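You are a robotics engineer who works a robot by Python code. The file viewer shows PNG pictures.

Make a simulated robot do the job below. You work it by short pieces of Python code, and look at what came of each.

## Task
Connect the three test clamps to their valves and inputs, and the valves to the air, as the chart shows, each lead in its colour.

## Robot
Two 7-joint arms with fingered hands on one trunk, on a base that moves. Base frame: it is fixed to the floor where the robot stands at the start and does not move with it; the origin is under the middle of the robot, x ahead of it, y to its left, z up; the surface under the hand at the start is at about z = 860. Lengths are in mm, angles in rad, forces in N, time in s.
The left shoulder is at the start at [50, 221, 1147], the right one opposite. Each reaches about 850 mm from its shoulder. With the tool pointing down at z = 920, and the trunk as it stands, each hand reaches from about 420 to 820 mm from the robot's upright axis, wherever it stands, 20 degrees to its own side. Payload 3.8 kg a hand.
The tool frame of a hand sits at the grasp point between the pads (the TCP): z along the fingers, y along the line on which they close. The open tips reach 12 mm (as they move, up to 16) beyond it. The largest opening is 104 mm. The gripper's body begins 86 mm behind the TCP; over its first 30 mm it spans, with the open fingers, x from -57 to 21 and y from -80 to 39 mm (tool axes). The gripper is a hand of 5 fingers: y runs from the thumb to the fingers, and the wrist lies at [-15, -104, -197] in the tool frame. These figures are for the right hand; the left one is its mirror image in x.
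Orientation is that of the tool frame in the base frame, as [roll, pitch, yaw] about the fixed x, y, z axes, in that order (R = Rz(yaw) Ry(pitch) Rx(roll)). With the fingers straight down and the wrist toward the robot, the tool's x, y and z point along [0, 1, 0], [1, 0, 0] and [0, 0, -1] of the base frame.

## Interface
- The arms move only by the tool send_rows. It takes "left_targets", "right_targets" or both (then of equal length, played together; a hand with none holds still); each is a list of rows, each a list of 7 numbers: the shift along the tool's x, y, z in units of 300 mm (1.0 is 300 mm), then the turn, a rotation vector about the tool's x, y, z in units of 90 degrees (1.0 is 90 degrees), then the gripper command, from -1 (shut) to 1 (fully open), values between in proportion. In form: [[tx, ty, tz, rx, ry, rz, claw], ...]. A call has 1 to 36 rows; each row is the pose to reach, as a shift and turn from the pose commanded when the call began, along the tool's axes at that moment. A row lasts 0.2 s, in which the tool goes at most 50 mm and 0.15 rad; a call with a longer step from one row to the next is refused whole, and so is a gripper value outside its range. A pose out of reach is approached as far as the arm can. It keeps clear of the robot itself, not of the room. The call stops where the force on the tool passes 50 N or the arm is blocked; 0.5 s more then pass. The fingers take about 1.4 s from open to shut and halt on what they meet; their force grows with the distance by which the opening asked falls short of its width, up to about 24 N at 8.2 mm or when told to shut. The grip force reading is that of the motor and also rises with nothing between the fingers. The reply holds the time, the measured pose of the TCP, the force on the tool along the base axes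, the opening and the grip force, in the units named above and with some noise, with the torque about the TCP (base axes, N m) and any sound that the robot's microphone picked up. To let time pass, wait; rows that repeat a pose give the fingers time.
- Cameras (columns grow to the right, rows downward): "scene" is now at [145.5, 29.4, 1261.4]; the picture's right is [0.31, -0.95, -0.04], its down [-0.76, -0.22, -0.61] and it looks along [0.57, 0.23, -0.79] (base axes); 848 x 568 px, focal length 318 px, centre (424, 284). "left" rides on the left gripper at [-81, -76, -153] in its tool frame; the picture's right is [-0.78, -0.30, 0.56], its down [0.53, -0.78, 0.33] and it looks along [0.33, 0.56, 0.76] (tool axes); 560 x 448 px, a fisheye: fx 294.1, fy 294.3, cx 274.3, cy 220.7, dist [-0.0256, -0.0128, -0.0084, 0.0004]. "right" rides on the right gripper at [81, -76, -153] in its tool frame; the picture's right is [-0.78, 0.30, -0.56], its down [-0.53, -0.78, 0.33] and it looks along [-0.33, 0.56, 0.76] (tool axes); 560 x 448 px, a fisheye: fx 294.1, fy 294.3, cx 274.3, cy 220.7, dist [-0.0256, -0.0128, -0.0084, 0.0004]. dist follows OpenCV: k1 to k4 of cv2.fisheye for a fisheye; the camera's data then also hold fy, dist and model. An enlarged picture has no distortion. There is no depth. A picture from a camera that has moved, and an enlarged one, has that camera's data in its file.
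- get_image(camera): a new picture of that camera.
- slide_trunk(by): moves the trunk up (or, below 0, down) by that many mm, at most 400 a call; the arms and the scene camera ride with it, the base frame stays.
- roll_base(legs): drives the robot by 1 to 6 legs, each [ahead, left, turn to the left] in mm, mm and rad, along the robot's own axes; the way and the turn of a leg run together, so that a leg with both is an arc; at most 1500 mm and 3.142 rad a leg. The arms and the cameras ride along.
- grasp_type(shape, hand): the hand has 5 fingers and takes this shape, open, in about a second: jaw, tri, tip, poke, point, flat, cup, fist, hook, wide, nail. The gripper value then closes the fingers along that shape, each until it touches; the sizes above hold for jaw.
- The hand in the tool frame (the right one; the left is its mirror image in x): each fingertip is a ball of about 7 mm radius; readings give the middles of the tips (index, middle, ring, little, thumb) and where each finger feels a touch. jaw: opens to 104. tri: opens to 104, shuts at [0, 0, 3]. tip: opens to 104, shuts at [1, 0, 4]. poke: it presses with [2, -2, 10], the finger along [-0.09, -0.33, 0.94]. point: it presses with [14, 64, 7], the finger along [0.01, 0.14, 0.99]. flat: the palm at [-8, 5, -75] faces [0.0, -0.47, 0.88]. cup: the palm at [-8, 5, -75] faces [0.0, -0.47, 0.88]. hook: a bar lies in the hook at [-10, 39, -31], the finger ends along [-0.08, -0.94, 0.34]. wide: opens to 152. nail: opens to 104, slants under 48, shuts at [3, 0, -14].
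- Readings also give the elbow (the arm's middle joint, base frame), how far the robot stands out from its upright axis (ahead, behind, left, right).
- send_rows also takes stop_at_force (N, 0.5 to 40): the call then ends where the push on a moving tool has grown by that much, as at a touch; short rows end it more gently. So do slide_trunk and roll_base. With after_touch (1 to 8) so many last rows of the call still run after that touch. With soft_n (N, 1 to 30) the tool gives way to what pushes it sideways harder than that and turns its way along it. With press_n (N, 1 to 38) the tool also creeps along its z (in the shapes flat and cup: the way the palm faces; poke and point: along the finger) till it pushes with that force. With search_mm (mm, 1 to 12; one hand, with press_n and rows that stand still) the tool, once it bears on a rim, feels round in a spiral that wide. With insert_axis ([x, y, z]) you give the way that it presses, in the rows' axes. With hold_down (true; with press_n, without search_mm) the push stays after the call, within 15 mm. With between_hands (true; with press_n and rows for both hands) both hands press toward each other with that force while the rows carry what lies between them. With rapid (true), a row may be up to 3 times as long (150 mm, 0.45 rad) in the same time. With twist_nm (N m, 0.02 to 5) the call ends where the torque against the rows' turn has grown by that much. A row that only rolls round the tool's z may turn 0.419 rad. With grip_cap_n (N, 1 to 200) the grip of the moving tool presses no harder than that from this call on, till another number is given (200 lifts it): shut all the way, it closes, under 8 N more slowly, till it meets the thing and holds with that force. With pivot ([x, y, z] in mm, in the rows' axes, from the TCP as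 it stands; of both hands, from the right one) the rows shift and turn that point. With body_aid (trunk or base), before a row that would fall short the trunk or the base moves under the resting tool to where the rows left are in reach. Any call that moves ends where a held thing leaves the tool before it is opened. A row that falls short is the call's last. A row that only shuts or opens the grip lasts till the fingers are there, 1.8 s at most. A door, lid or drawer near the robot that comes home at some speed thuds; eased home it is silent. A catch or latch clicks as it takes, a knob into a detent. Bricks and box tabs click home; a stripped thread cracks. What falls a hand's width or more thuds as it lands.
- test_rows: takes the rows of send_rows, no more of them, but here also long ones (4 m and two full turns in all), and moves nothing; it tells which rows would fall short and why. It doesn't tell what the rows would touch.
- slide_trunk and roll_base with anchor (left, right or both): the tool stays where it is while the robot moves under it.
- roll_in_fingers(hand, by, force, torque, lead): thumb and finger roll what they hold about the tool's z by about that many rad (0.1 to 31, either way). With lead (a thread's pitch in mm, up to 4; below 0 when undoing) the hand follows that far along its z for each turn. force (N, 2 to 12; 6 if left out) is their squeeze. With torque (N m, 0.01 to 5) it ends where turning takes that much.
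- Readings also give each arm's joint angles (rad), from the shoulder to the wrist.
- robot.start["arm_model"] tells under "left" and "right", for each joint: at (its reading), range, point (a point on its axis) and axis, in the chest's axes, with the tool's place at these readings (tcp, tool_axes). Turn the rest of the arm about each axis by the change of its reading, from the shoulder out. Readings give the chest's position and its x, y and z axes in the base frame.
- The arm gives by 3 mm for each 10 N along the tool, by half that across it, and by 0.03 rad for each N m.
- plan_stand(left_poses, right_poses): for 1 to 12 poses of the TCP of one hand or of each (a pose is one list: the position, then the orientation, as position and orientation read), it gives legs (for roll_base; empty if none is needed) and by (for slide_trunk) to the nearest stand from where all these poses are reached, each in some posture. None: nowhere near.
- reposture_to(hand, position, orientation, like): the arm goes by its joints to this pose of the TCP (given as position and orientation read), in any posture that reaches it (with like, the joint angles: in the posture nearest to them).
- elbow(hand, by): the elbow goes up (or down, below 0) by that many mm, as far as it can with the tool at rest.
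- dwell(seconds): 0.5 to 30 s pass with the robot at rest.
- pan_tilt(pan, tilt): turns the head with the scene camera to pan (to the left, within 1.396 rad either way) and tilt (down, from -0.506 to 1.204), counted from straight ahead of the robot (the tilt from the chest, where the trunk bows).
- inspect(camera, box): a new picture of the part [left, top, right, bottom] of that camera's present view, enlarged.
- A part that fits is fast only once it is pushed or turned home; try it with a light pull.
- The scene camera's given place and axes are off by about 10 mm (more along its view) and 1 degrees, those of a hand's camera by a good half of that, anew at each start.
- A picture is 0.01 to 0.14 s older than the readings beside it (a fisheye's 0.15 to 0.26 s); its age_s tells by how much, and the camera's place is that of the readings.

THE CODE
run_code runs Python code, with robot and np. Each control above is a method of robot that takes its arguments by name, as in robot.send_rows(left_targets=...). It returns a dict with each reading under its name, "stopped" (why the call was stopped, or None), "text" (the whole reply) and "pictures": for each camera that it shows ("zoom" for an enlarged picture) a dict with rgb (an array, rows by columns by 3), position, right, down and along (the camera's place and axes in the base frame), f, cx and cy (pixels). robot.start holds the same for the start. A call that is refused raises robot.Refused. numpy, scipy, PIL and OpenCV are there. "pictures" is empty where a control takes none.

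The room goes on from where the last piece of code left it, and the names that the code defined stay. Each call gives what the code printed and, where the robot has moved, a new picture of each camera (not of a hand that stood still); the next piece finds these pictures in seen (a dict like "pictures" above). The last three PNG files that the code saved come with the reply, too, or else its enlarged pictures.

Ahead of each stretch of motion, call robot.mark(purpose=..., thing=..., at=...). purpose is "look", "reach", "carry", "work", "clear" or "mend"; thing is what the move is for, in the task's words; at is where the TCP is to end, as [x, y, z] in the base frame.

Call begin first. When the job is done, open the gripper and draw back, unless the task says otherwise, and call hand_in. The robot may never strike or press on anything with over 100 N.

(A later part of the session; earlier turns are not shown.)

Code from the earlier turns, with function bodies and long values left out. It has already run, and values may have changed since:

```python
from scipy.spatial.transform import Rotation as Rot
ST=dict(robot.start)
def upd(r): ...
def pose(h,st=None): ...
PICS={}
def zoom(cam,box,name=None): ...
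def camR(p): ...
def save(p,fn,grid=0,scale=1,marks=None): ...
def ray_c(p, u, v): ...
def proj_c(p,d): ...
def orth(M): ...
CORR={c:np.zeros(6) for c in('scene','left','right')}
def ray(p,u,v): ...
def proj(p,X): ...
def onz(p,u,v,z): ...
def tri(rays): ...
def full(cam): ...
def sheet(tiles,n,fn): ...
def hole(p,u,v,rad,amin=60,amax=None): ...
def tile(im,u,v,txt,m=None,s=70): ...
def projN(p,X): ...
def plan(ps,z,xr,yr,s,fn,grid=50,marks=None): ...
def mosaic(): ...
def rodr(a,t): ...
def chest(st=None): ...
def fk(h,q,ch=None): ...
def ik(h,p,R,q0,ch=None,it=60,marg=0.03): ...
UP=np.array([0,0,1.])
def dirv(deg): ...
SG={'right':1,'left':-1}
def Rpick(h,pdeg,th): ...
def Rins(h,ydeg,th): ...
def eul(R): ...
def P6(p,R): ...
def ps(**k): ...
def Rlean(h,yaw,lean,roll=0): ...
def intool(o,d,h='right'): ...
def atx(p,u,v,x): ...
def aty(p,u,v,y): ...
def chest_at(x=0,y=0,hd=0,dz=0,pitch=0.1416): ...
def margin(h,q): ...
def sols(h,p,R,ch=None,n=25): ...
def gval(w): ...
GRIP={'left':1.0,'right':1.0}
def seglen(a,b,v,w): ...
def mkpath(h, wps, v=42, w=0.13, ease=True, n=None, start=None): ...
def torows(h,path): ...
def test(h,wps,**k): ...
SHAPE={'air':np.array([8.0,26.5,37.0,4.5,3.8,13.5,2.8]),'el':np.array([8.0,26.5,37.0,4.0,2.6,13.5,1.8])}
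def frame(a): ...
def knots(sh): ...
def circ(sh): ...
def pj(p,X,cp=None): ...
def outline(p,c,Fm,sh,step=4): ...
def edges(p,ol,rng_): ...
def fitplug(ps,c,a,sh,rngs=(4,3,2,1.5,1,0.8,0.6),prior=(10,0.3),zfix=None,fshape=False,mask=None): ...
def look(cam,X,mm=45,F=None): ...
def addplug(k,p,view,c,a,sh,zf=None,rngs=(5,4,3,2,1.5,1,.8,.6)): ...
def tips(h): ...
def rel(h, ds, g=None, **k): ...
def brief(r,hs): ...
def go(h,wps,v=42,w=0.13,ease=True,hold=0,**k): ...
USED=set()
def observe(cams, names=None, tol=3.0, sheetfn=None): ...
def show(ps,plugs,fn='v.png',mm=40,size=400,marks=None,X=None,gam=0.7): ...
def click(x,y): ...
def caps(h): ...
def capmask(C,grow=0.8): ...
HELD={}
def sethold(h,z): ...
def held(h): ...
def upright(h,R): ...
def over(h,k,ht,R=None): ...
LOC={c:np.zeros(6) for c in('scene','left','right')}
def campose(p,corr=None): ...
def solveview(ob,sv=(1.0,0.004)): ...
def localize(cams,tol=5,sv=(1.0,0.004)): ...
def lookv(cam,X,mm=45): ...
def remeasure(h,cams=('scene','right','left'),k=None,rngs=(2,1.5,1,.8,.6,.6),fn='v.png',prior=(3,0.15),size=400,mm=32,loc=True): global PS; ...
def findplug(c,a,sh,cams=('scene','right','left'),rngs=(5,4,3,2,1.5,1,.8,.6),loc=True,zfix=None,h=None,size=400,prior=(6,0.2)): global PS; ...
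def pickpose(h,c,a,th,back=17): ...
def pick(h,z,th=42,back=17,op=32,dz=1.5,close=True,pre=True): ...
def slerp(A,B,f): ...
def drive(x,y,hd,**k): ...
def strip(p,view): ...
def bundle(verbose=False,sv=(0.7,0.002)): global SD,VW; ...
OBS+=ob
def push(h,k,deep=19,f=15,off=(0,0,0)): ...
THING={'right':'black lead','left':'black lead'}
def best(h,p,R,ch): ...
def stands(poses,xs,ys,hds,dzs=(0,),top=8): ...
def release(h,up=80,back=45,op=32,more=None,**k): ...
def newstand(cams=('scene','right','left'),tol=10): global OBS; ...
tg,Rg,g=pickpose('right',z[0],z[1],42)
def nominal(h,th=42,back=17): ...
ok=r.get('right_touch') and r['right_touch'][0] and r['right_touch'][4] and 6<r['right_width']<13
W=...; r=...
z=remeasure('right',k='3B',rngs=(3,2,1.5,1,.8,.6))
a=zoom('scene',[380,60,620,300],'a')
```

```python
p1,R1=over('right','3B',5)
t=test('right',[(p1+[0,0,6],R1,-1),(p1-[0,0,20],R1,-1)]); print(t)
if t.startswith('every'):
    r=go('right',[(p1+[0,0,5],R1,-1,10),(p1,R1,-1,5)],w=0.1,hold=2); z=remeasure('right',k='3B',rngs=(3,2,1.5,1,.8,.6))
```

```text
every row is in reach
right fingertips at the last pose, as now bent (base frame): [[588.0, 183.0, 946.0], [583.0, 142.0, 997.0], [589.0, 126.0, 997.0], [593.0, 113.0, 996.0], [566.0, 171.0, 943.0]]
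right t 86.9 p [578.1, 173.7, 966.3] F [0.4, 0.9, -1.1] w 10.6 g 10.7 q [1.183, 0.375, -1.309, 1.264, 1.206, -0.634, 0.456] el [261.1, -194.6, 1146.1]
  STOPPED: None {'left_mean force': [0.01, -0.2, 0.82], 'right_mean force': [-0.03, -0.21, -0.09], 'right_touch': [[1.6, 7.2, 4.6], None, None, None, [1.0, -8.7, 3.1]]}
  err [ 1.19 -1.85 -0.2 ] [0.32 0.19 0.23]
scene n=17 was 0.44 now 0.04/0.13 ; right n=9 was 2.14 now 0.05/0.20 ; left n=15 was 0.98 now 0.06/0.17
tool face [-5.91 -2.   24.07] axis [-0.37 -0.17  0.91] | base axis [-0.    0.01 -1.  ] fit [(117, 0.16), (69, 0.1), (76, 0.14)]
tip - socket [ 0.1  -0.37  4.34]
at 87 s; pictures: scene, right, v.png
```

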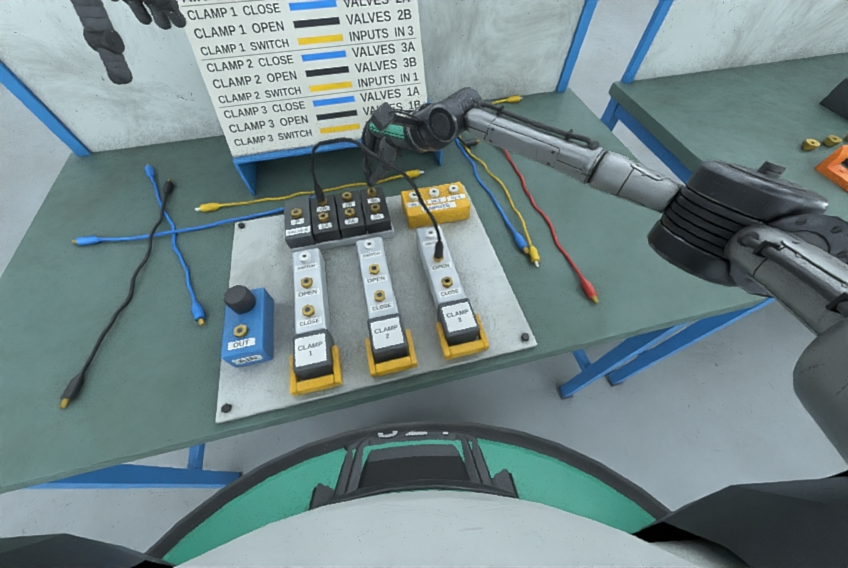

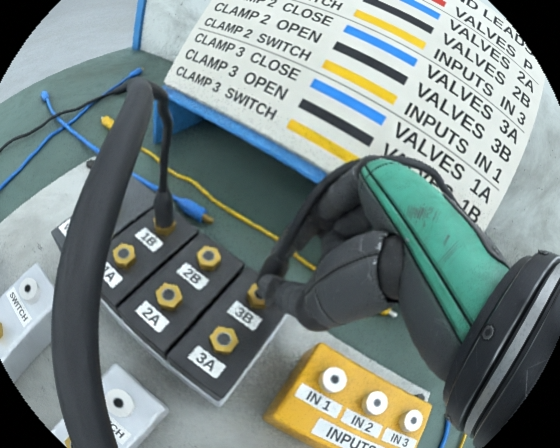

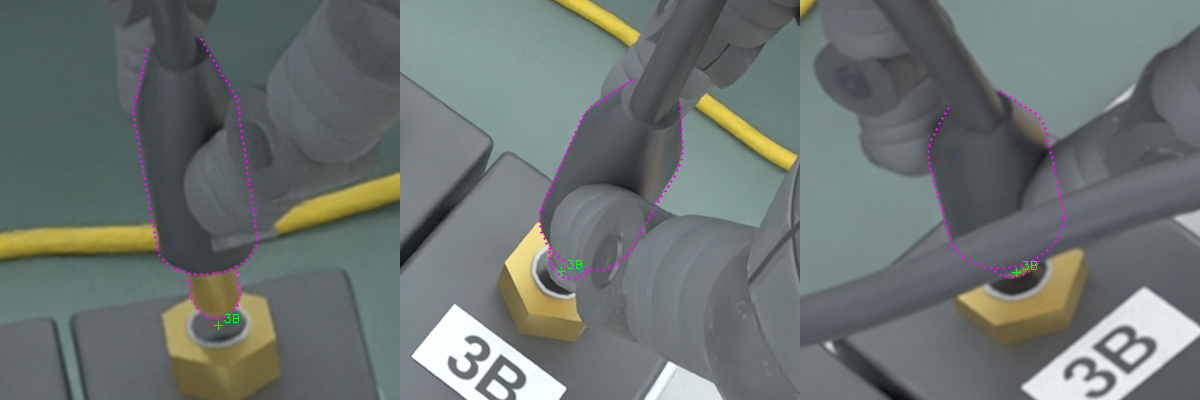

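```python
def brief(r,hs):
    for h in hs:
        print(h,'t',r.get('time'),'p',r[h+'_position'],'F',r[h+'_ft_force'],'w',r[h+'_width'],'g',r[h+'_grip_force'],'q',np.round(r[h+'_joint angles'],2).tolist())
    known=set(robot.start.keys())
    ex={k:v for k,v in r.items() if k not in known and 'allow a turn' not in k and 'mean force' not in k and not k.startswith('stopped in')}
    if r['stopped'] or ex: print('  ',('STOPPED: '+r['stopped']) if r['stopped'] else '',ex)
r=push('right','3B',deep=17.5)
z=remeasure('right',k='3B',rngs=(4,3,2,1.5,1,.8,.6))
```

```text
right t 89.5 p [579.0, 176.0, 952.0] F [-1.4, -1.3, 11.1] w 9.8 g 24.3 q [1.18, 0.36, -1.34, 1.25, 1.19, -0.6, 0.46]
    {'right_touch': [[1.5, 7.9, 4.3], None, None, None, [1.5, -8.6, 3.6]]}
  tip-socket by reading [  1.39   1.56 -10.  ] HEARD None
scene n=17 was 0.31 now 0.07/0.18 ; right n=8 was 1.56 now 0.06/0.19 ; left n=15 was 1.84 now 0.04/0.13
tool face [-6.15 -3.65 22.53] axis [-0.4  -0.19  0.89] | base axis [ 0.   -0.04 -1.  ] fit [(114, 0.15), (70, 0.1), (71, 0.06)]
tip - socket [ 0.08 -0.52 -8.96]
at 89 s; pictures: scene, right, v.png
```

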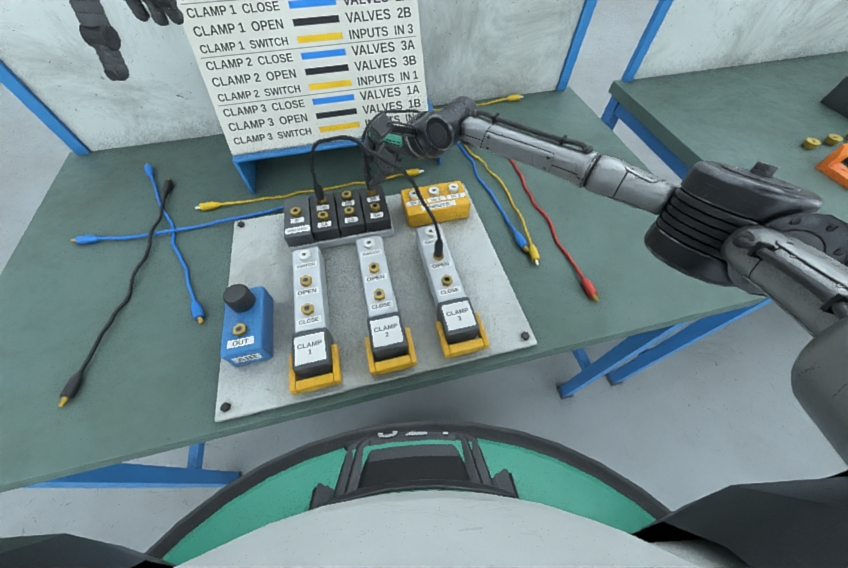

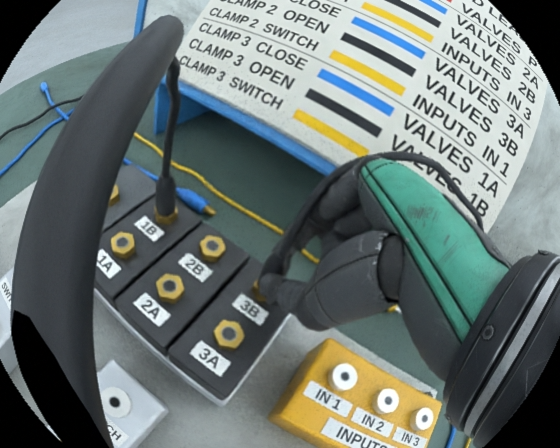

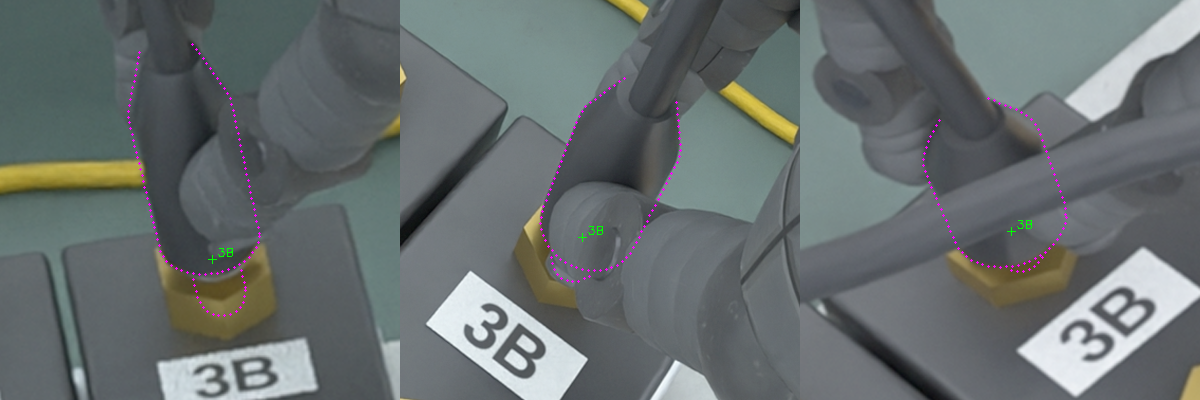

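```python
r=rel('right',[[0,0,-d] for d in (1,2,3,4,5)],stop_at_force=10); print(r.get('heard'))
z=remeasure('right',k='3B',rngs=(4,3,2,1.5,1,.8,.6))
```

```text
right t 90.8 p [578.2, 175.9, 948.2] F [-1.0, -1.3, 10.4] w 9.7 g 24.0 q [1.18, 0.36, -1.35, 1.23, 1.2, -0.59, 0.46]
    {'right_touch': [[1.1, 8.2, 3.3], None, None, None, [1.4, -7.6, 3.6]], 'heard': 'snap'}
snap
scene n=17 was 0.42 now 0.05/0.29 ; right n=9 was 0.62 now 0.03/0.07 ; left n=15 was 1.61 now 0.06/0.13
tool face [-6.95 -2.74 22.94] axis [-0.39 -0.2   0.9 ] | base axis [-0.01 -0.03 -1.  ] fit [(107, 0.02), (68, 0.08), (68, 0.03)]
tip - socket [  0.31  -0.58 -13.28]
at 91 s; pictures: scene, right, v.png
```

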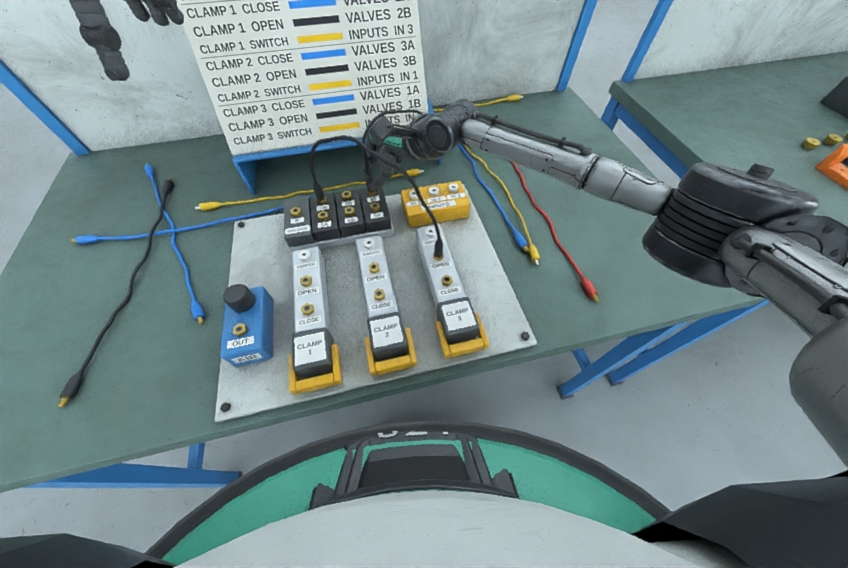

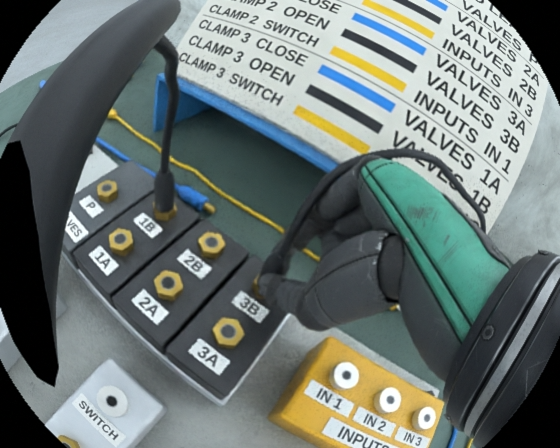

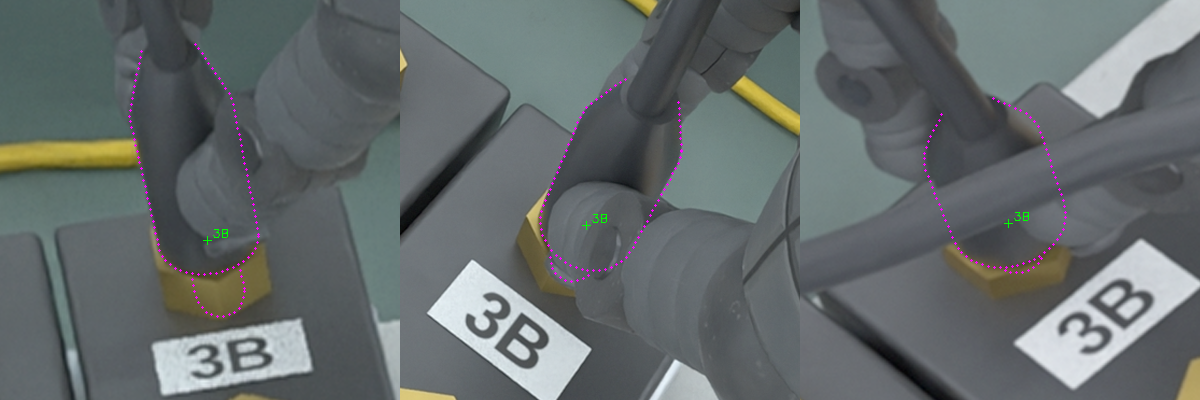

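```python
USED.add('3B')
p0,R0=pose('right')
r=release('right',up=45,back=70,more=[(np.array([590,-30,1060.]),Rins('right',15,10),gval(32))],hold=1)
a=zoom('scene',[380,60,620,300],'a'); b=zoom('left',[380,0,560,160],'b')
```

```text
right t 93.5 p [589.2, -28.9, 1052.3] F [-0.3, 0.7, 0.5] w 33.6 g 0.0 q [1.41, 0.75, -1.31, 1.48, 1.25, -1.03, 0.54]
  err [-0.8  1.1 -7.7] [ 0.1   0.18 -0.01]
at 94 s; pictures: scene, right, 1201_zoom.png, 1202_zoom.png
```

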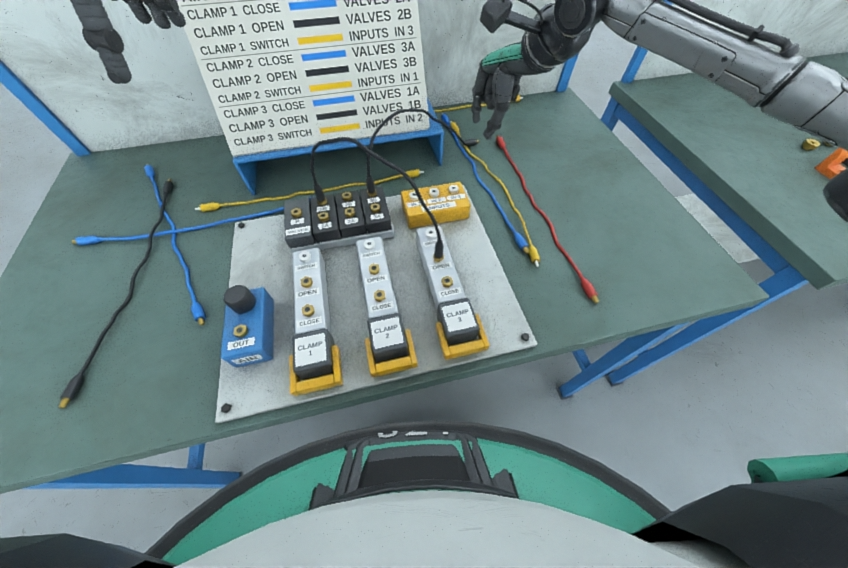

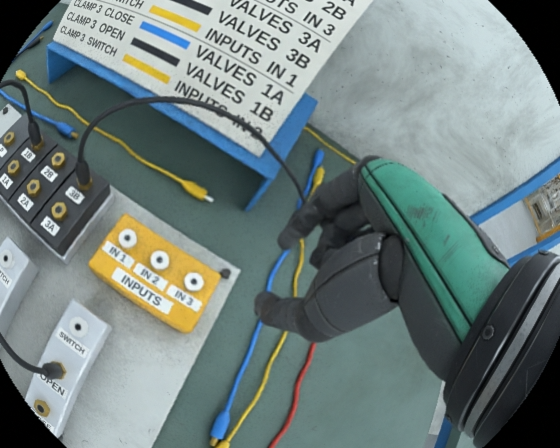

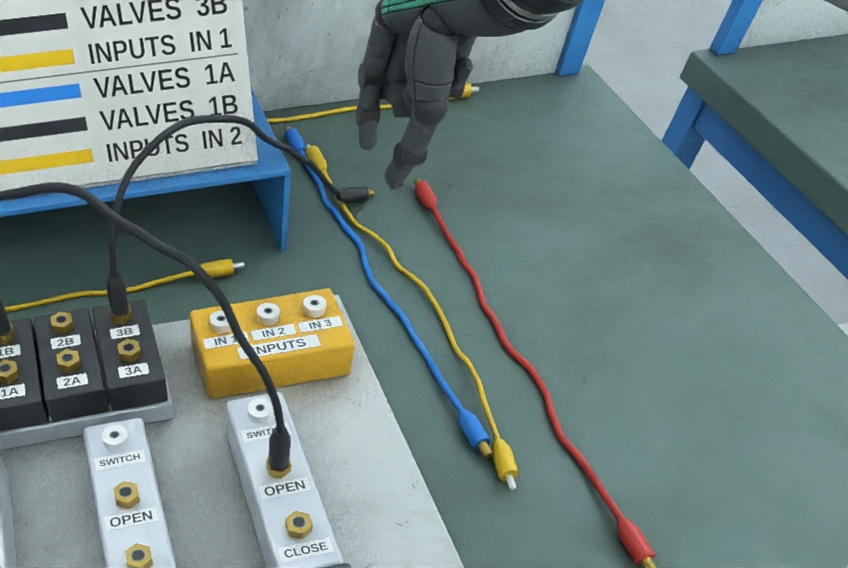

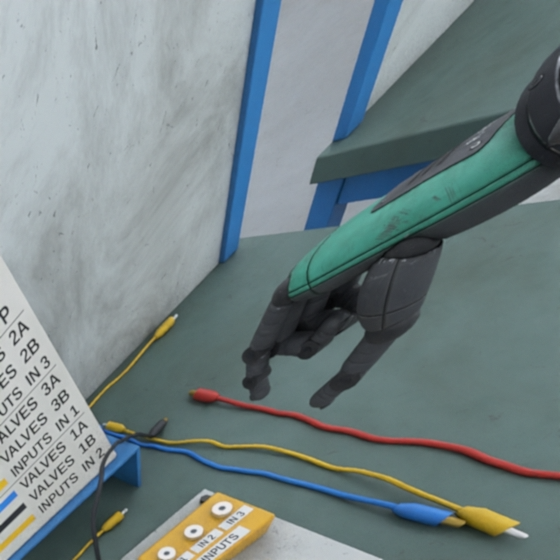

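```python
localize(['scene','right','left'])
A,B=PICS['a'],PICS['b']; A['vw']=LOC['scene'].copy(); B['vw']=LOC['left'].copy()
Fr=full('right'); Fr['vw']=LOC['right'].copy(); Fs=full('scene'); Fs['vw']=LOC['scene'].copy(); Fl=full('left'); Fl['vw']=LOC['left'].copy()
print('top front right',tri([ray(A,290,166),ray(B,141,445)]))
print('bottom front right',tri([ray(A,284,250),ray(B,138,487),ray(Fr,248,209)]))
print('chart bottom right',tri([ray(A,258,161),ray(B,112,446)]))
print('top rear right',onz(A,253,93,940),onz(Fr,318,98,940))
print('top front left',tri([ray(Fs,233,157),ray(Fl,273,229),ray(Fr,49,49)]),'bottom',onz(Fs,254,193,858))
print('chart top right',tri([ray(Fl,339,-0),ray(Fs,418,0)]))
tp=tri([ray(A,374,193),ray(B,167,419)]); rr=tri([ray(A,340,194),ray(B,150,435)]); print(tp,rr)
a=tp[0]-rr[0]; a/=np.linalg.norm(a)
z=findplug(tp[0]-13*a,a,SHAPE['air'],cams=('scene','left'),loc=False,rngs=(3,2,1.5,1,.8))
```

```text
scene n=17 was 0.38 now 0.06/0.31 ; right n=9 was 2.23 now 0.06/0.08 ; left n=16 was 0.56 now 0.06/0.12
top front right (array([729.1 ,  20.94, 955.58]), [0.28409217079444055, 0.2840921707945236])
bottom front right (array([739.81,  21.92, 855.52]), [1.1115605215156559, 1.5412427532423858, 1.7224699905211098])
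chart bottom right (array([770.45,  43.6 , 942.01]), [6.291636728644724, 6.291636728644763])
top rear right [889.64  44.82 940.  ] [965.16  65.24 940.  ]
top front left (array([663.4 , 462.95, 944.54]), [7.011839592747207, 2.2138195287200113, 8.876283997902858]) bottom [662.81 461.37 858.  ]
chart top right (array([ 918.52,   69.82, 1119.34]), [7.959319665139756, 7.9593196651399705])
(array([820.47, -85.72, 864.17]), [0.06888981608145536, 0.0688898160814223]) (array([804.73, -44.61, 874.75]), [0.19595989013013812, 0.19595989013014956])
face [817.94 -73.76 865.45] axis [ 0.45 -0.86 -0.25] deg -62.5 [(118, 0.19), (93, 0.01)]
at 94 s; pictures: v.png
```

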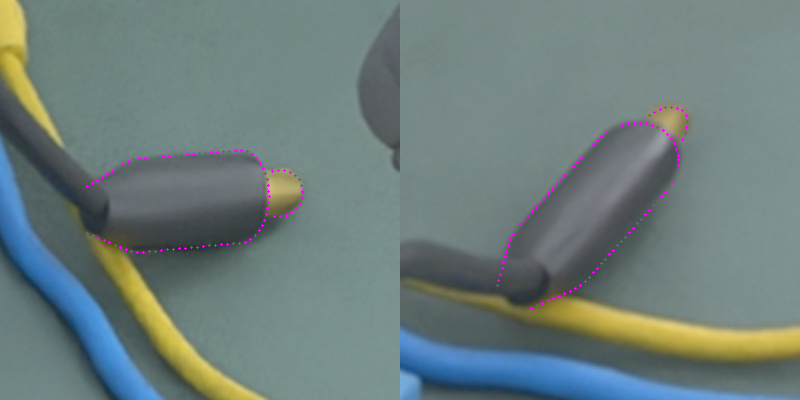

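```python
zK=z
tg,Rg,g=pickpose('right',z[0],z[1],64)
print(tg,g, ps(right_poses=[P6(tg,Rg),P6(tg+[0,0,60],Rg)]))
print(ST['chest position'],ST['robot x, y, heading'])
def chest_at(x=0,y=0,hd=0,dz=0):
    Rz=rodr(UP,np.radians(hd)); f=dz/100
    return np.array([x,y,0])+Rz@np.array([12-29*f,2,1152.7+1.03*dz]), Rz@rodr(np.array([0,1.,0]),0.1416-0.096*f)
for ch in [(20,40,30,100),(30,60,20,100),(40,60,10,0),(0,60,35,100),(-20,60,45,100),(30,20,30,100)]:
    b=best('right',tg,Rg,chest_at(*ch)); print(ch,b)
Fs=full('scene')
for n,(u,v) in {'foot r':(563,396),'foot r2':(615,383),'foot l':(210,485)}.items(): print(n,onz(Fs,u,v,0))
```

```text
[809.85 -58.21 873.35] [810.35 -59.17 869.76] legs: [[75.0, 0.0, 0.0], [0.0, 0.0, 0.524]]
by: -100.0
[-37.0, 107.6, 1258.0] [-21.0, 108.6, -0.007]
(20, 40, 30, 100) (np.float64(0.9241897839614187), array([ 1.23,  0.83, -1.53,  0.96,  0.75, -0.73,  0.47]), array([ 422.67, -206.64, 1172.2 ]))
(30, 60, 20, 100) (np.float64(0.7136763237731533), array([ 1.26,  0.56, -1.52,  0.75,  0.81, -0.68,  0.31]), array([ 402.6 , -177.03, 1163.27]))
(40, 60, 10, 0) (np.float64(0.9198819851568154), array([ 1.5 ,  0.52, -1.47,  1.01,  0.82, -0.93,  0.26]), array([ 408.22, -218.64, 1094.49]))
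(0, 60, 35, 100) (np.float64(0.9235604381645264), array([ 1.2 ,  0.97, -1.52,  0.96,  0.81, -0.68,  0.43]), array([ 415.48, -189.63, 1178.71]))
(-20, 60, 45, 100) (np.float64(0.9956250515166605), array([ 1.16,  1.21, -1.57,  1.03,  0.86, -0.62,  0.5 ]), array([ 419.88, -181.62, 1196.49]))
(30, 20, 30, 100) (np.float64(0.9711035121704858), array([ 1.23,  0.82, -1.53,  1.01,  0.71, -0.77,  0.53]), array([ 433.47, -222.97, 1171.89]))
foot r [ 351.52 -495.86    0.  ]
foot r2 [ 391.49 -732.53    0.  ]
foot l [117.58 874.47   0.  ]
at 94 s; pictures: scene
```

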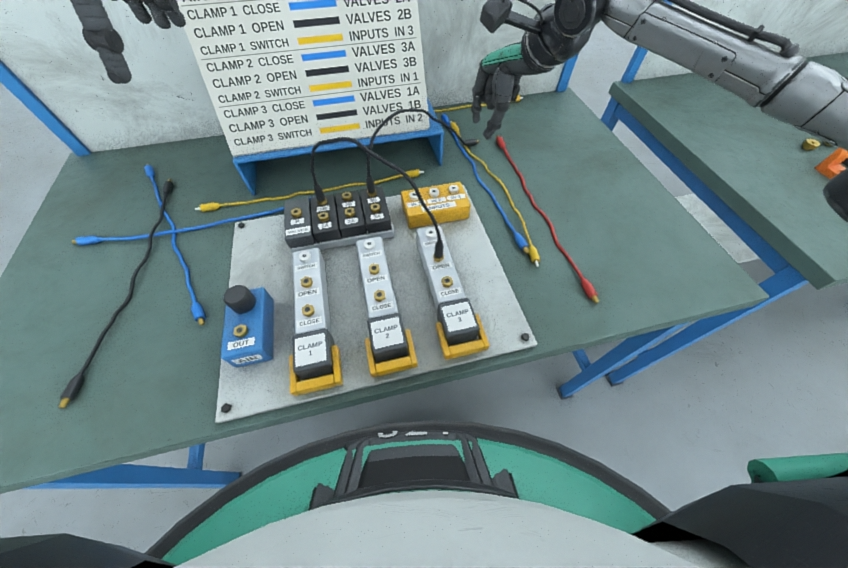

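```python
robot.mark(purpose='reach',thing='second black lead, free plug',at=tg.tolist())
r=drive(22,50,27,anchor='right'); brief(r,['right'])
newstand()
z=findplug(zK[0],zK[1],SHAPE['air'],cams=('scene',),rngs=(4,3,2,1.5,1,.8),prior=(3,0.05))
```

```text
base [25.5, 50.2, 0.477] took 4.7 None None
right t 98.2 p [588.8, -34.5, 1052.3] F [-0.3, 0.6, 0.5] w 33.6 g 0.0 q [1.25, 1.52, -1.24, 2.12, 1.13, -1.01, 0.98]
[('scene', 16), ('right', 9), ('left', 11)]
scene [-0.06  9.25 -6.59] [-0.58  0.25  0.41]
left [2.59 2.07 8.85] [-0.18 -0.25  0.32]
right [-3.19  5.23  2.1 ] [-0.07 -0.07 -0.29]
O2 [389.82 168.99 917.74] plug z 865.1989262475552 stands {0: [0.41, 1.15, 0.02], 1: [-0.15, -1.9, -0.03], 2: [0.5, 0.84, 0.03], 3: [-0.0, -0.0, -0.0]}
scene n=16 was 0.17 now 0.05/0.17
face [812.89 -74.25 866.58] axis [ 0.46 -0.85 -0.27] deg -61.6 [(141, 0.02)]
at 98 s; pictures: scene, right, left, v.png
```

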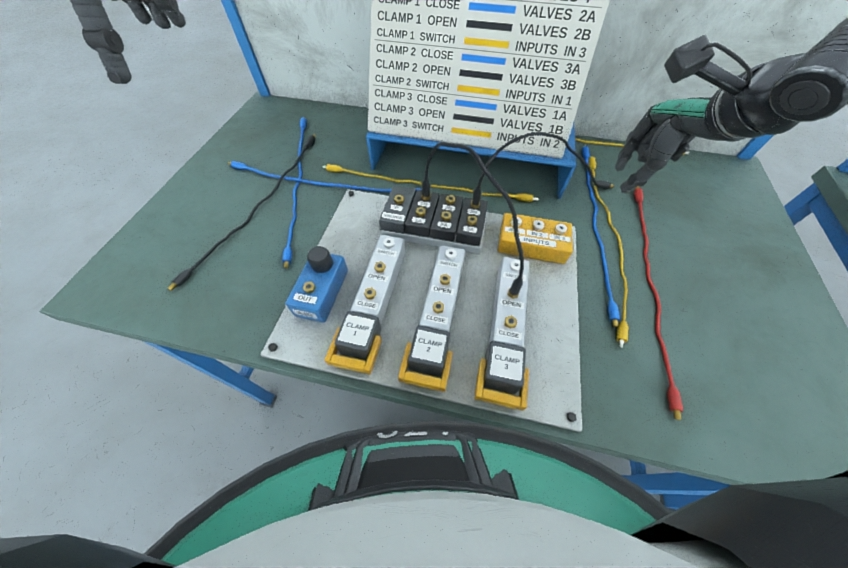

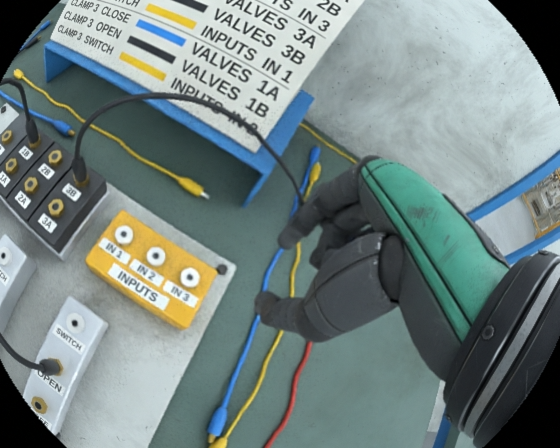

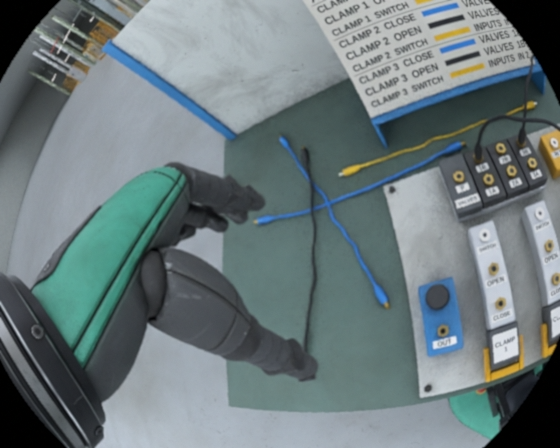

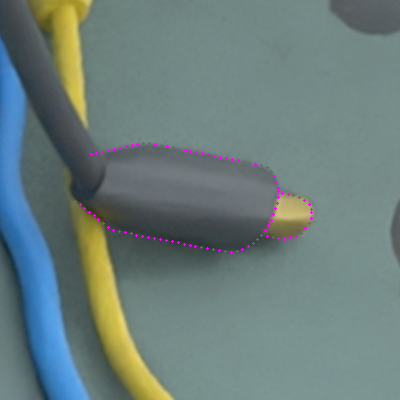

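```python
zK=z; tg,Rg,g=pickpose('right',z[0],z[1],64)
W=[(tg+[-40,-60,185],Rg,gval(30)),(tg+[0,-12,110],Rg,gval(30),35),(tg+[0,0,45],Rg,gval(30),25)]
t=test('right',W+[(tg,Rg)]); print(t)
if t.startswith('every'):
    r=go('right',W,hold=2)
    z=findplug(zK[0],zK[1],SHAPE['air'],cams=('scene','right'),rngs=(4,3,2,1.5,1,.8),h='right')
    a=zoom('scene',[500,80,710,220],'a')
```

```text
every row is in reach
right fingertips at the last pose, as now bent (base frame): [[826.0, -48.0, 871.0], [794.0, -48.0, 921.0], [797.0, -60.0, 935.0], [798.0, -67.0, 946.0], [783.0, -71.0, 872.0]]
right t 101.6 p [804.7, -58.4, 919.0] F [1.0, -0.9, -0.3] w 28.8 g 0.1 q [1.19, 0.84, -1.32, 1.07, 0.72, -0.85, 0.33]
  err [ 0.12  0.48 -0.68] [0.1  0.02 0.34]
scene n=16 was 0.18 now 0.06/0.16 ; right n=0
face [817.83 -75.77 863.19] axis [ 0.44 -0.87 -0.25] deg -63.3 [(142, 0.11), (120, 0.2)]
at 102 s; pictures: scene, right, v.png
```

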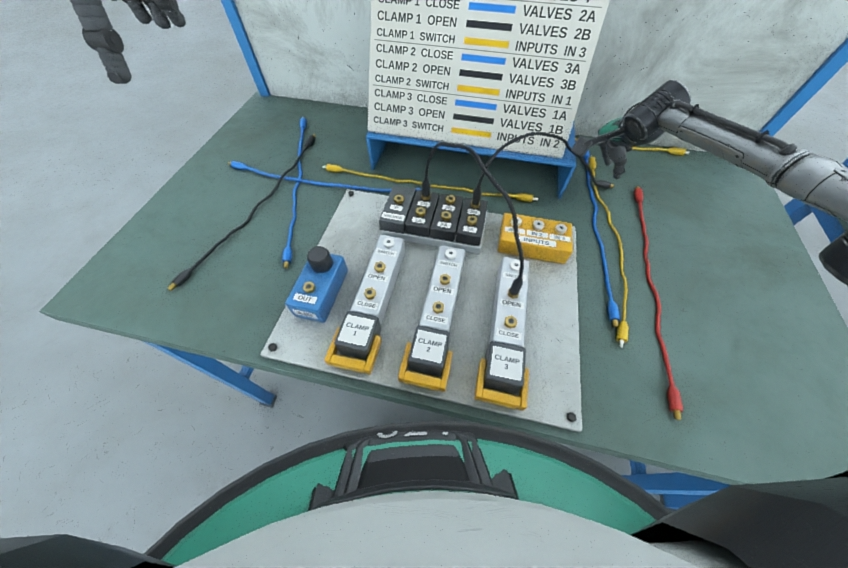

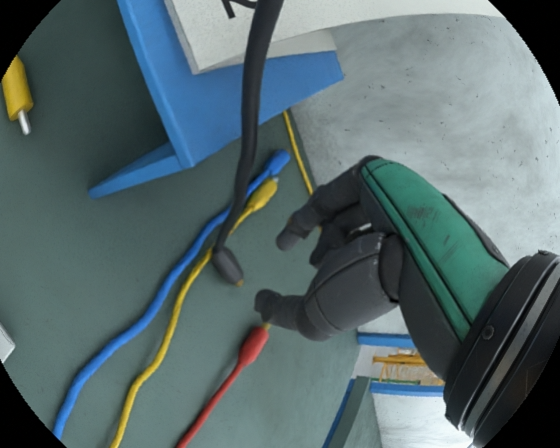

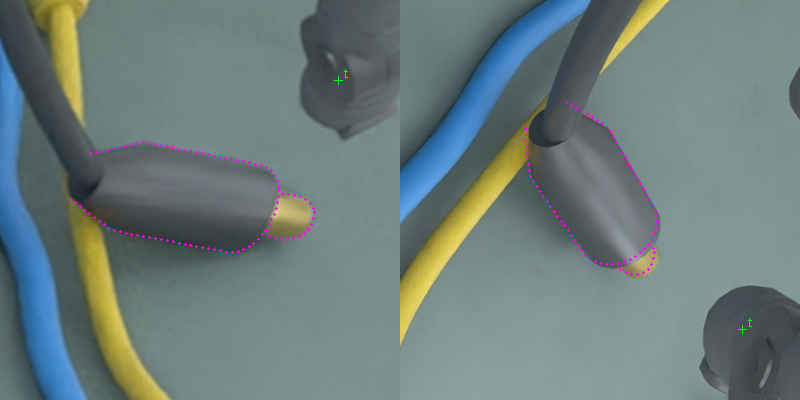

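```python
def pick(h,z,th=42,back=17,op=30,dz=2.0,close=True,pre=True):
    c,a,sh=z[:3]; tg,R,g=pickpose(h,c,a,th,back)
    if pre:
        r=go(h,[(tg+[0,0,20],R,gval(op),25),(tg+[0,0,8],R,gval(op),10)],hold=1)
        if r['stopped']: return r
    P=[(tg+[0,0,d],R,GRIP[h]) for d in (dz+4,dz+2.3,dz+1,dz,dz)]
    r=upd(robot.send_rows(**{h+'_targets':torows(h,P)},stop_at_force=2.5)); brief(r,[h]); e=tips(h).mean(0)-g; print('  tips-g',e)
    if not close: return r
    if np.abs(e).max()>5: print('NOT CLOSED'); return r
    lift=1.3 if (r['stopped'] or r.get(h+'_touch')) else 0
    r=rel(h,[[0,0,lift]]*2,g=-1)
    p,R=pose(h); t=tips(h).mean(0); c2=c+((t-(c-back*a))@R[:,1])*R[:,1]; sethold(h,(c2,a,sh)); print('  held',HELD[h][:2])
    return r
def gripped(h,r):
    t=r.get(h+'_touch'); return bool(t and t[0] and t[4] and 6<r[h+'_width']<13 and r[h+'_grip_force']>18)
z=(np.array([815.3,-75,865]),np.array([0.445,-0.86,-0.25]),SHAPE['air'])
r=pick('right',z,th=64,dz=0.5); print(gripped('right',r))
```

```text
right t 102.6 p [807.8, -61.0, 880.6] F [-0.1, 0.5, -0.4] w 28.8 g 0.1 q [1.16, 0.77, -1.37, 0.95, 0.69, -0.78, 0.39]
  err [ 0.56 -1.58 -0.24] [-0.12  0.09 -0.2 ]
right t 104.5 p [806.4, -59.3, 875.6] F [-0.5, 0.7, -0.1] w 31.8 g 0.0 q [1.15, 0.76, -1.37, 0.94, 0.68, -0.77, 0.4]
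  tips-g [-1.66 -0.26  3.08]
right t 106.4 p [804.9, -57.9, 875.2] F [0.6, 0.0, 1.9] w 9.5 g 4.7 q [1.16, 0.76, -1.37, 0.94, 0.68, -0.77, 0.4]
    {'right_touch': [[1.6, 4.9, 5.9], None, None, None, [0.4, -4.6, 6.3]]}
  held (array([-13.45,   0.41,  17.93]), array([-0.76,  0.  ,  0.65]))
False
at 107 s; pictures: scene, right
```

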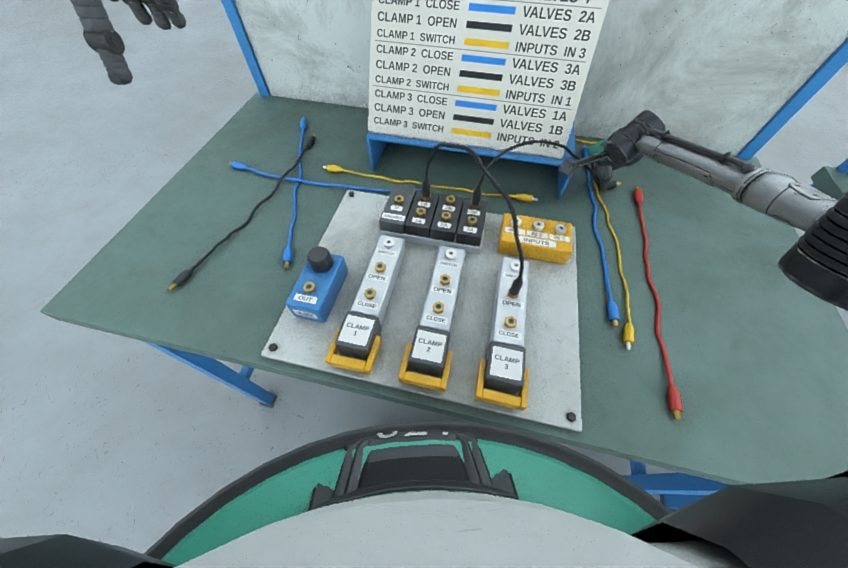

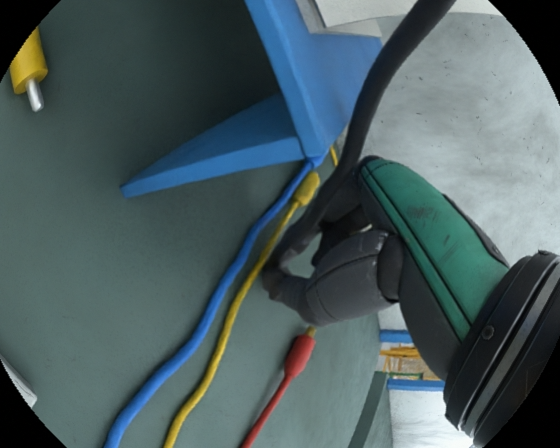

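```python
print(ST['right_fingertips'],tips('right'))
c,a,sh=held('right'); PS=[lookv(c_,c-15*a) for c_ in('scene','right')]
t=tips('right'); show(PS,[(c,a,sh)],size=550,mm=40,marks={'i':t[0],'t':t[1]},gam=0.55)
```

```text
[[0.7, 8.4, 2.9], [-8.6, -4.6, -50.5], [-25.0, -8.0, -59.3], [-35.8, -7.4, -66.2], [-0.5, -7.7, 1.8]] [[812.67 -54.64 872.28]
 [798.61 -62.52 873.81]]
at 107 s; pictures: v.png
```

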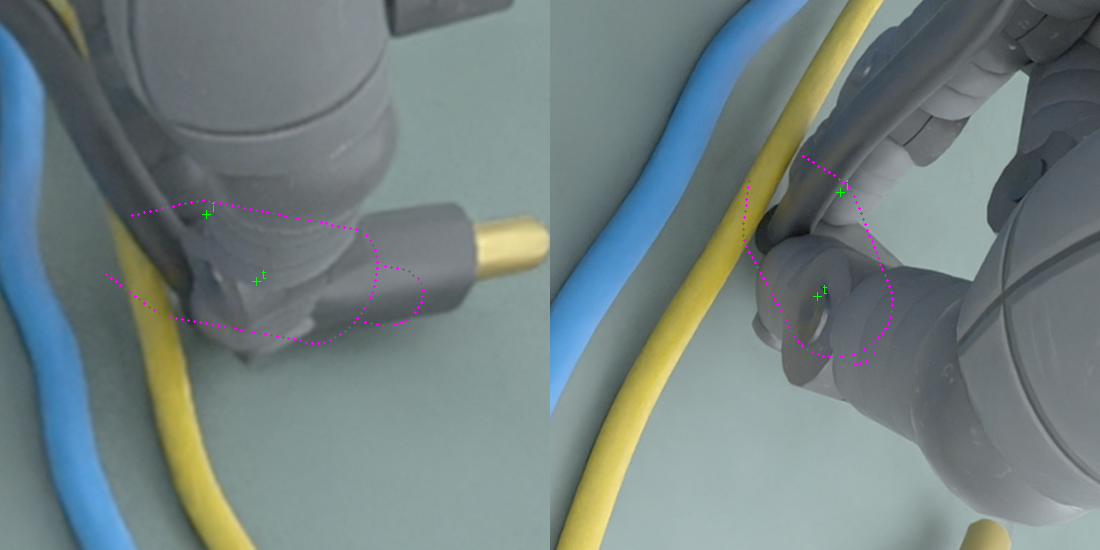

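```python
robot.mark(purpose='mend',thing='second black lead, free plug',at=[812,-75,872])
r=rel('right',[[0,0,0],[0,0,1],[2,-6,4],[3,-10,5],[3,-10,5],[3,-10,5]],g=[gval(20),gval(32),gval(32),gval(32),gval(32),gval(32)])
z=findplug([818,-92,865],dirv(-78),SHAPE['air'],cams=('scene','right'),rngs=(6,4,3,2,1.5,1,.8),h='right',zfix=865.2,size=500)
```

```text
right t 109.4 p [810.4, -69.0, 879.1] F [-0.8, -0.1, -0.5] w 31.6 g 0.1 q [1.16, 0.78, -1.36, 0.94, 0.69, -0.76, 0.37]
scene n=16 was 0.17 now 0.05/0.10 ; right n=0
face [827.06 -91.82 864.65] axis [ 0.49 -0.87  0.03] deg -60.7 [(46, 0.19), (129, 0.11)]
at 109 s; pictures: scene, right, v.png
```

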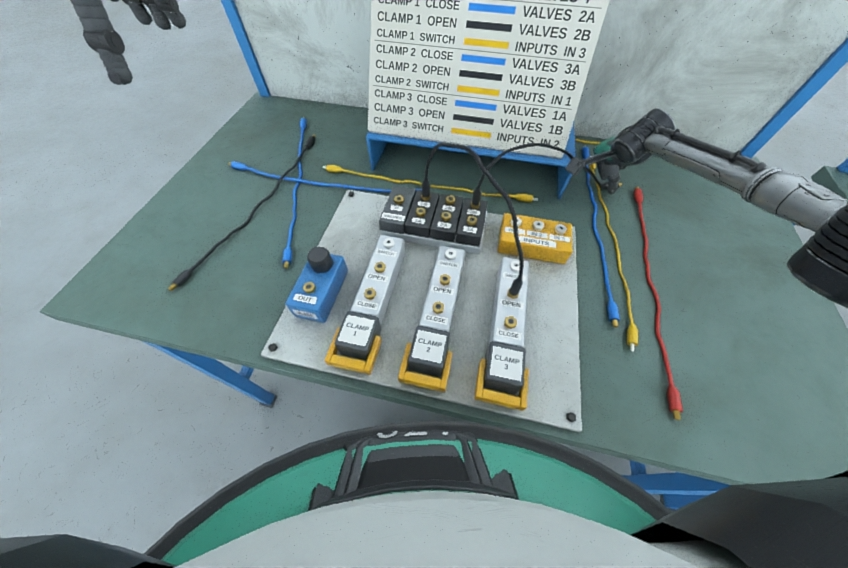

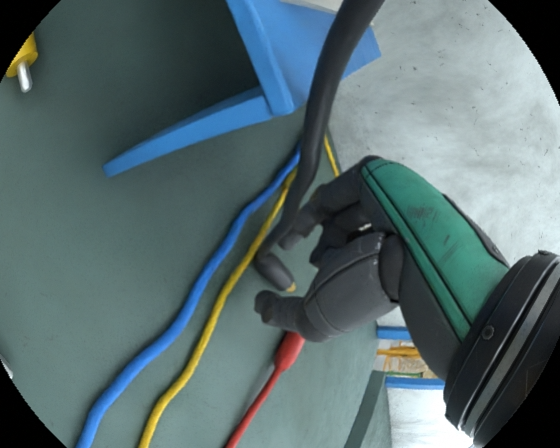

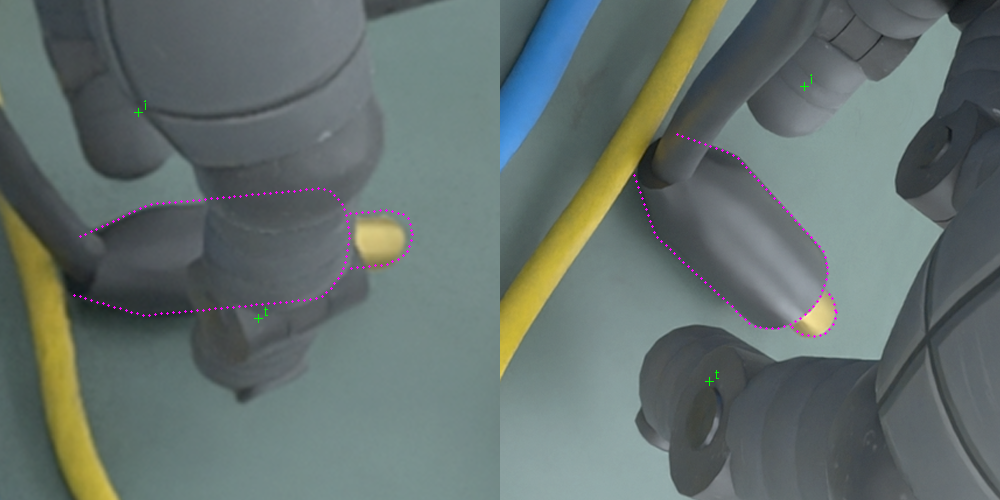

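```python
zK=z; tg,Rg,g=pickpose('right',z[0],z[1],50,back=16)
r=go('right',[(tg+[0,0,7],Rg,gval(32),6)],w=0.08,hold=2,stop_at_force=4)
z=findplug(zK[0],zK[1],SHAPE['air'],cams=('scene','right'),rngs=(6,4,3,2,1.5,1,.8),h='right',zfix=865.2,size=500)
```

```text
right t 111.0 p [817.7, -74.6, 874.7] F [-0.3, -0.9, 0.0] w 31.6 g 0.1 q [1.14, 0.73, -1.43, 0.93, 0.4, -0.8, 0.48]
  err [-0.59  1.6   0.28] [ 0.18 -0.18  0.34]
scene n=16 was 0.13 now 0.06/0.14 ; right n=0
face [828.92 -93.08 865.33] axis [ 0.48 -0.88  0.01] deg -61.2 [(21, 0.19), (112, 0.05)]
at 111 s; pictures: scene, right, v.png
```

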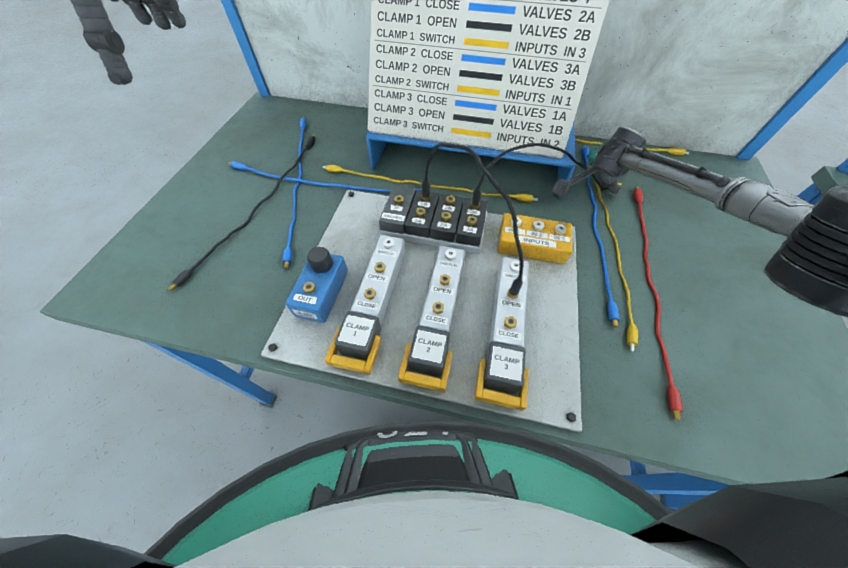

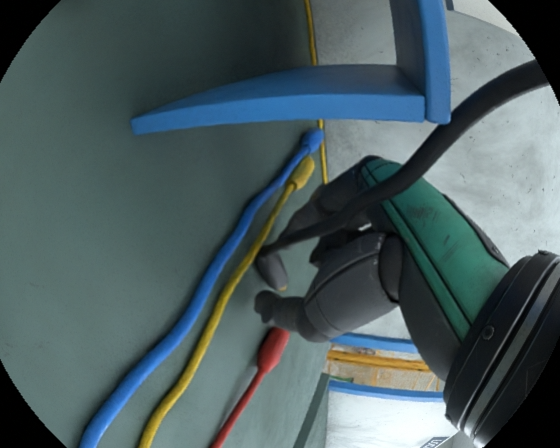

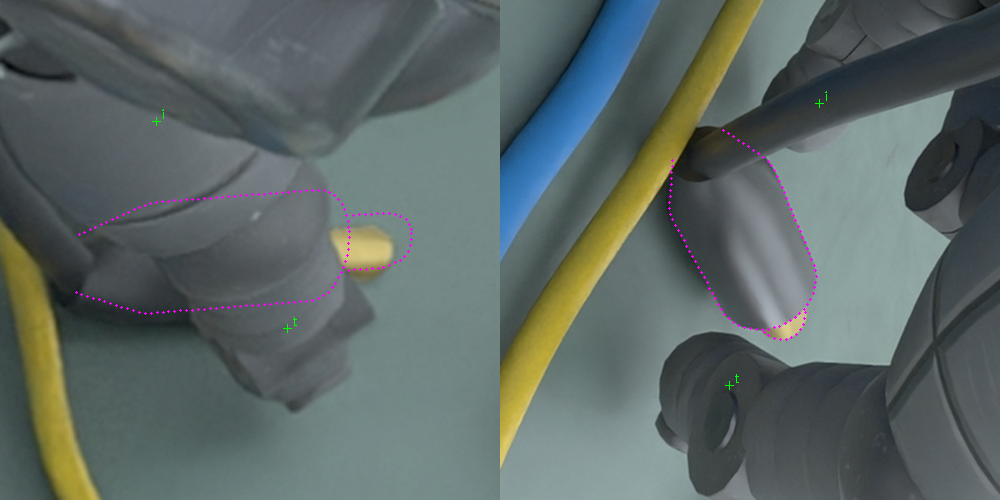

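```python
HE={}
def handeye(verbose=True):
    for h in('right','left'):
        L=[];seenv=set()
        for k,p,u,v in OBS:
            if p['cam']==h and p['view'] not in seenv and p['view'] in VW:
                seenv.add(p['view']); o,R=campose(p,CORR[h]+VW[p['view']]); tp,tR=p['tool']; o0,_=campose(p,np.zeros(6))
                L.append((tR.T@(o-tp),tR.T@R))
                if verbose: print(h,p['view'],L[-1][0],'given',tR.T@(o0-tp),np.degrees(Rot.from_matrix(L[0][1].T@L[-1][1]).as_rotvec()))
        HE[h]=(np.mean([l[0] for l in L],0),orth(np.mean([l[1] for l in L],0)))
handeye()
_campose=campose
def campose(p,corr=None):
    if corr is None and p.get('bytool'):
        tp,tR=p['tool']; o,R=HE[p['cam']]; return tp+tR@o,tR@R
    return _campose(p,corr)
def lookv(cam,X,mm=45):
    p=look(cam,X,mm)
    if p is not None:
        p['vw']=LOC[cam].copy(); p['bytool']=cam!='scene' and not LOC[cam].any()
    return p
z=findplug(zK[0],zK[1],SHAPE['air'],cams=('scene','right'),rngs=(4,3,2,1.5,1,.8),h='right',zfix=865.2,size=500)
```

```text
right ('right', 0) [  81.15  -80.62 -146.74] given [  82.09  -76.86 -152.47] [0. 0. 0.]
right ('right', 1) [  81.99  -80.22 -147.16] given [  83.38  -75.96 -152.37] [ 0.04  0.02 -0.1 ]
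right ('right', 3) [  81.19  -80.02 -146.57] given [  82.47  -75.89 -151.22] [ 0.06  0.06 -0.01]
right ('right', 10) [  79.19  -80.05 -146.79] given [  79.2   -76.01 -151.69] [-0.05 -0.14 -0.04]
right ('right', 14) [  79.88  -79.05 -146.94] given [  81.06  -75.33 -151.99] [-0.01 -0.05 -0.16]
right ('right', 23) [  80.26  -82.48 -147.29] given [  81.56  -79.18 -152.61] [ 0.06  0.02 -0.14]
left ('left', 0) [ -79.29  -73.69 -144.2 ] given [ -81.03  -76.23 -153.53] [0. 0. 0.]
left ('left', 3) [ -79.06  -73.45 -144.27] given [ -81.03  -76.13 -153.53] [-0.01  0.05  0.  ]
left ('left', 10) [ -80.92  -74.47 -143.79] given [ -83.2   -77.42 -152.95] [ 0.19 -0.15  0.02]
left ('left', 14) [ -79.07  -73.86 -143.47] given [ -81.04  -76.12 -151.97] [ 0.09 -0.13  0.07]
left ('left', 23) [ -80.1   -74.12 -143.22] given [ -82.41  -76.39 -151.52] [ 0.07 -0.04 -0.02]
scene n=16 was 0.13 now 0.06/0.13 ; right n=0
face [827.73 -91.45 867.1 ] axis [ 0.48 -0.88  0.02] deg -61.2 [(19, 0.16), (113, 0.08)]
at 111 s; pictures: v.png
```

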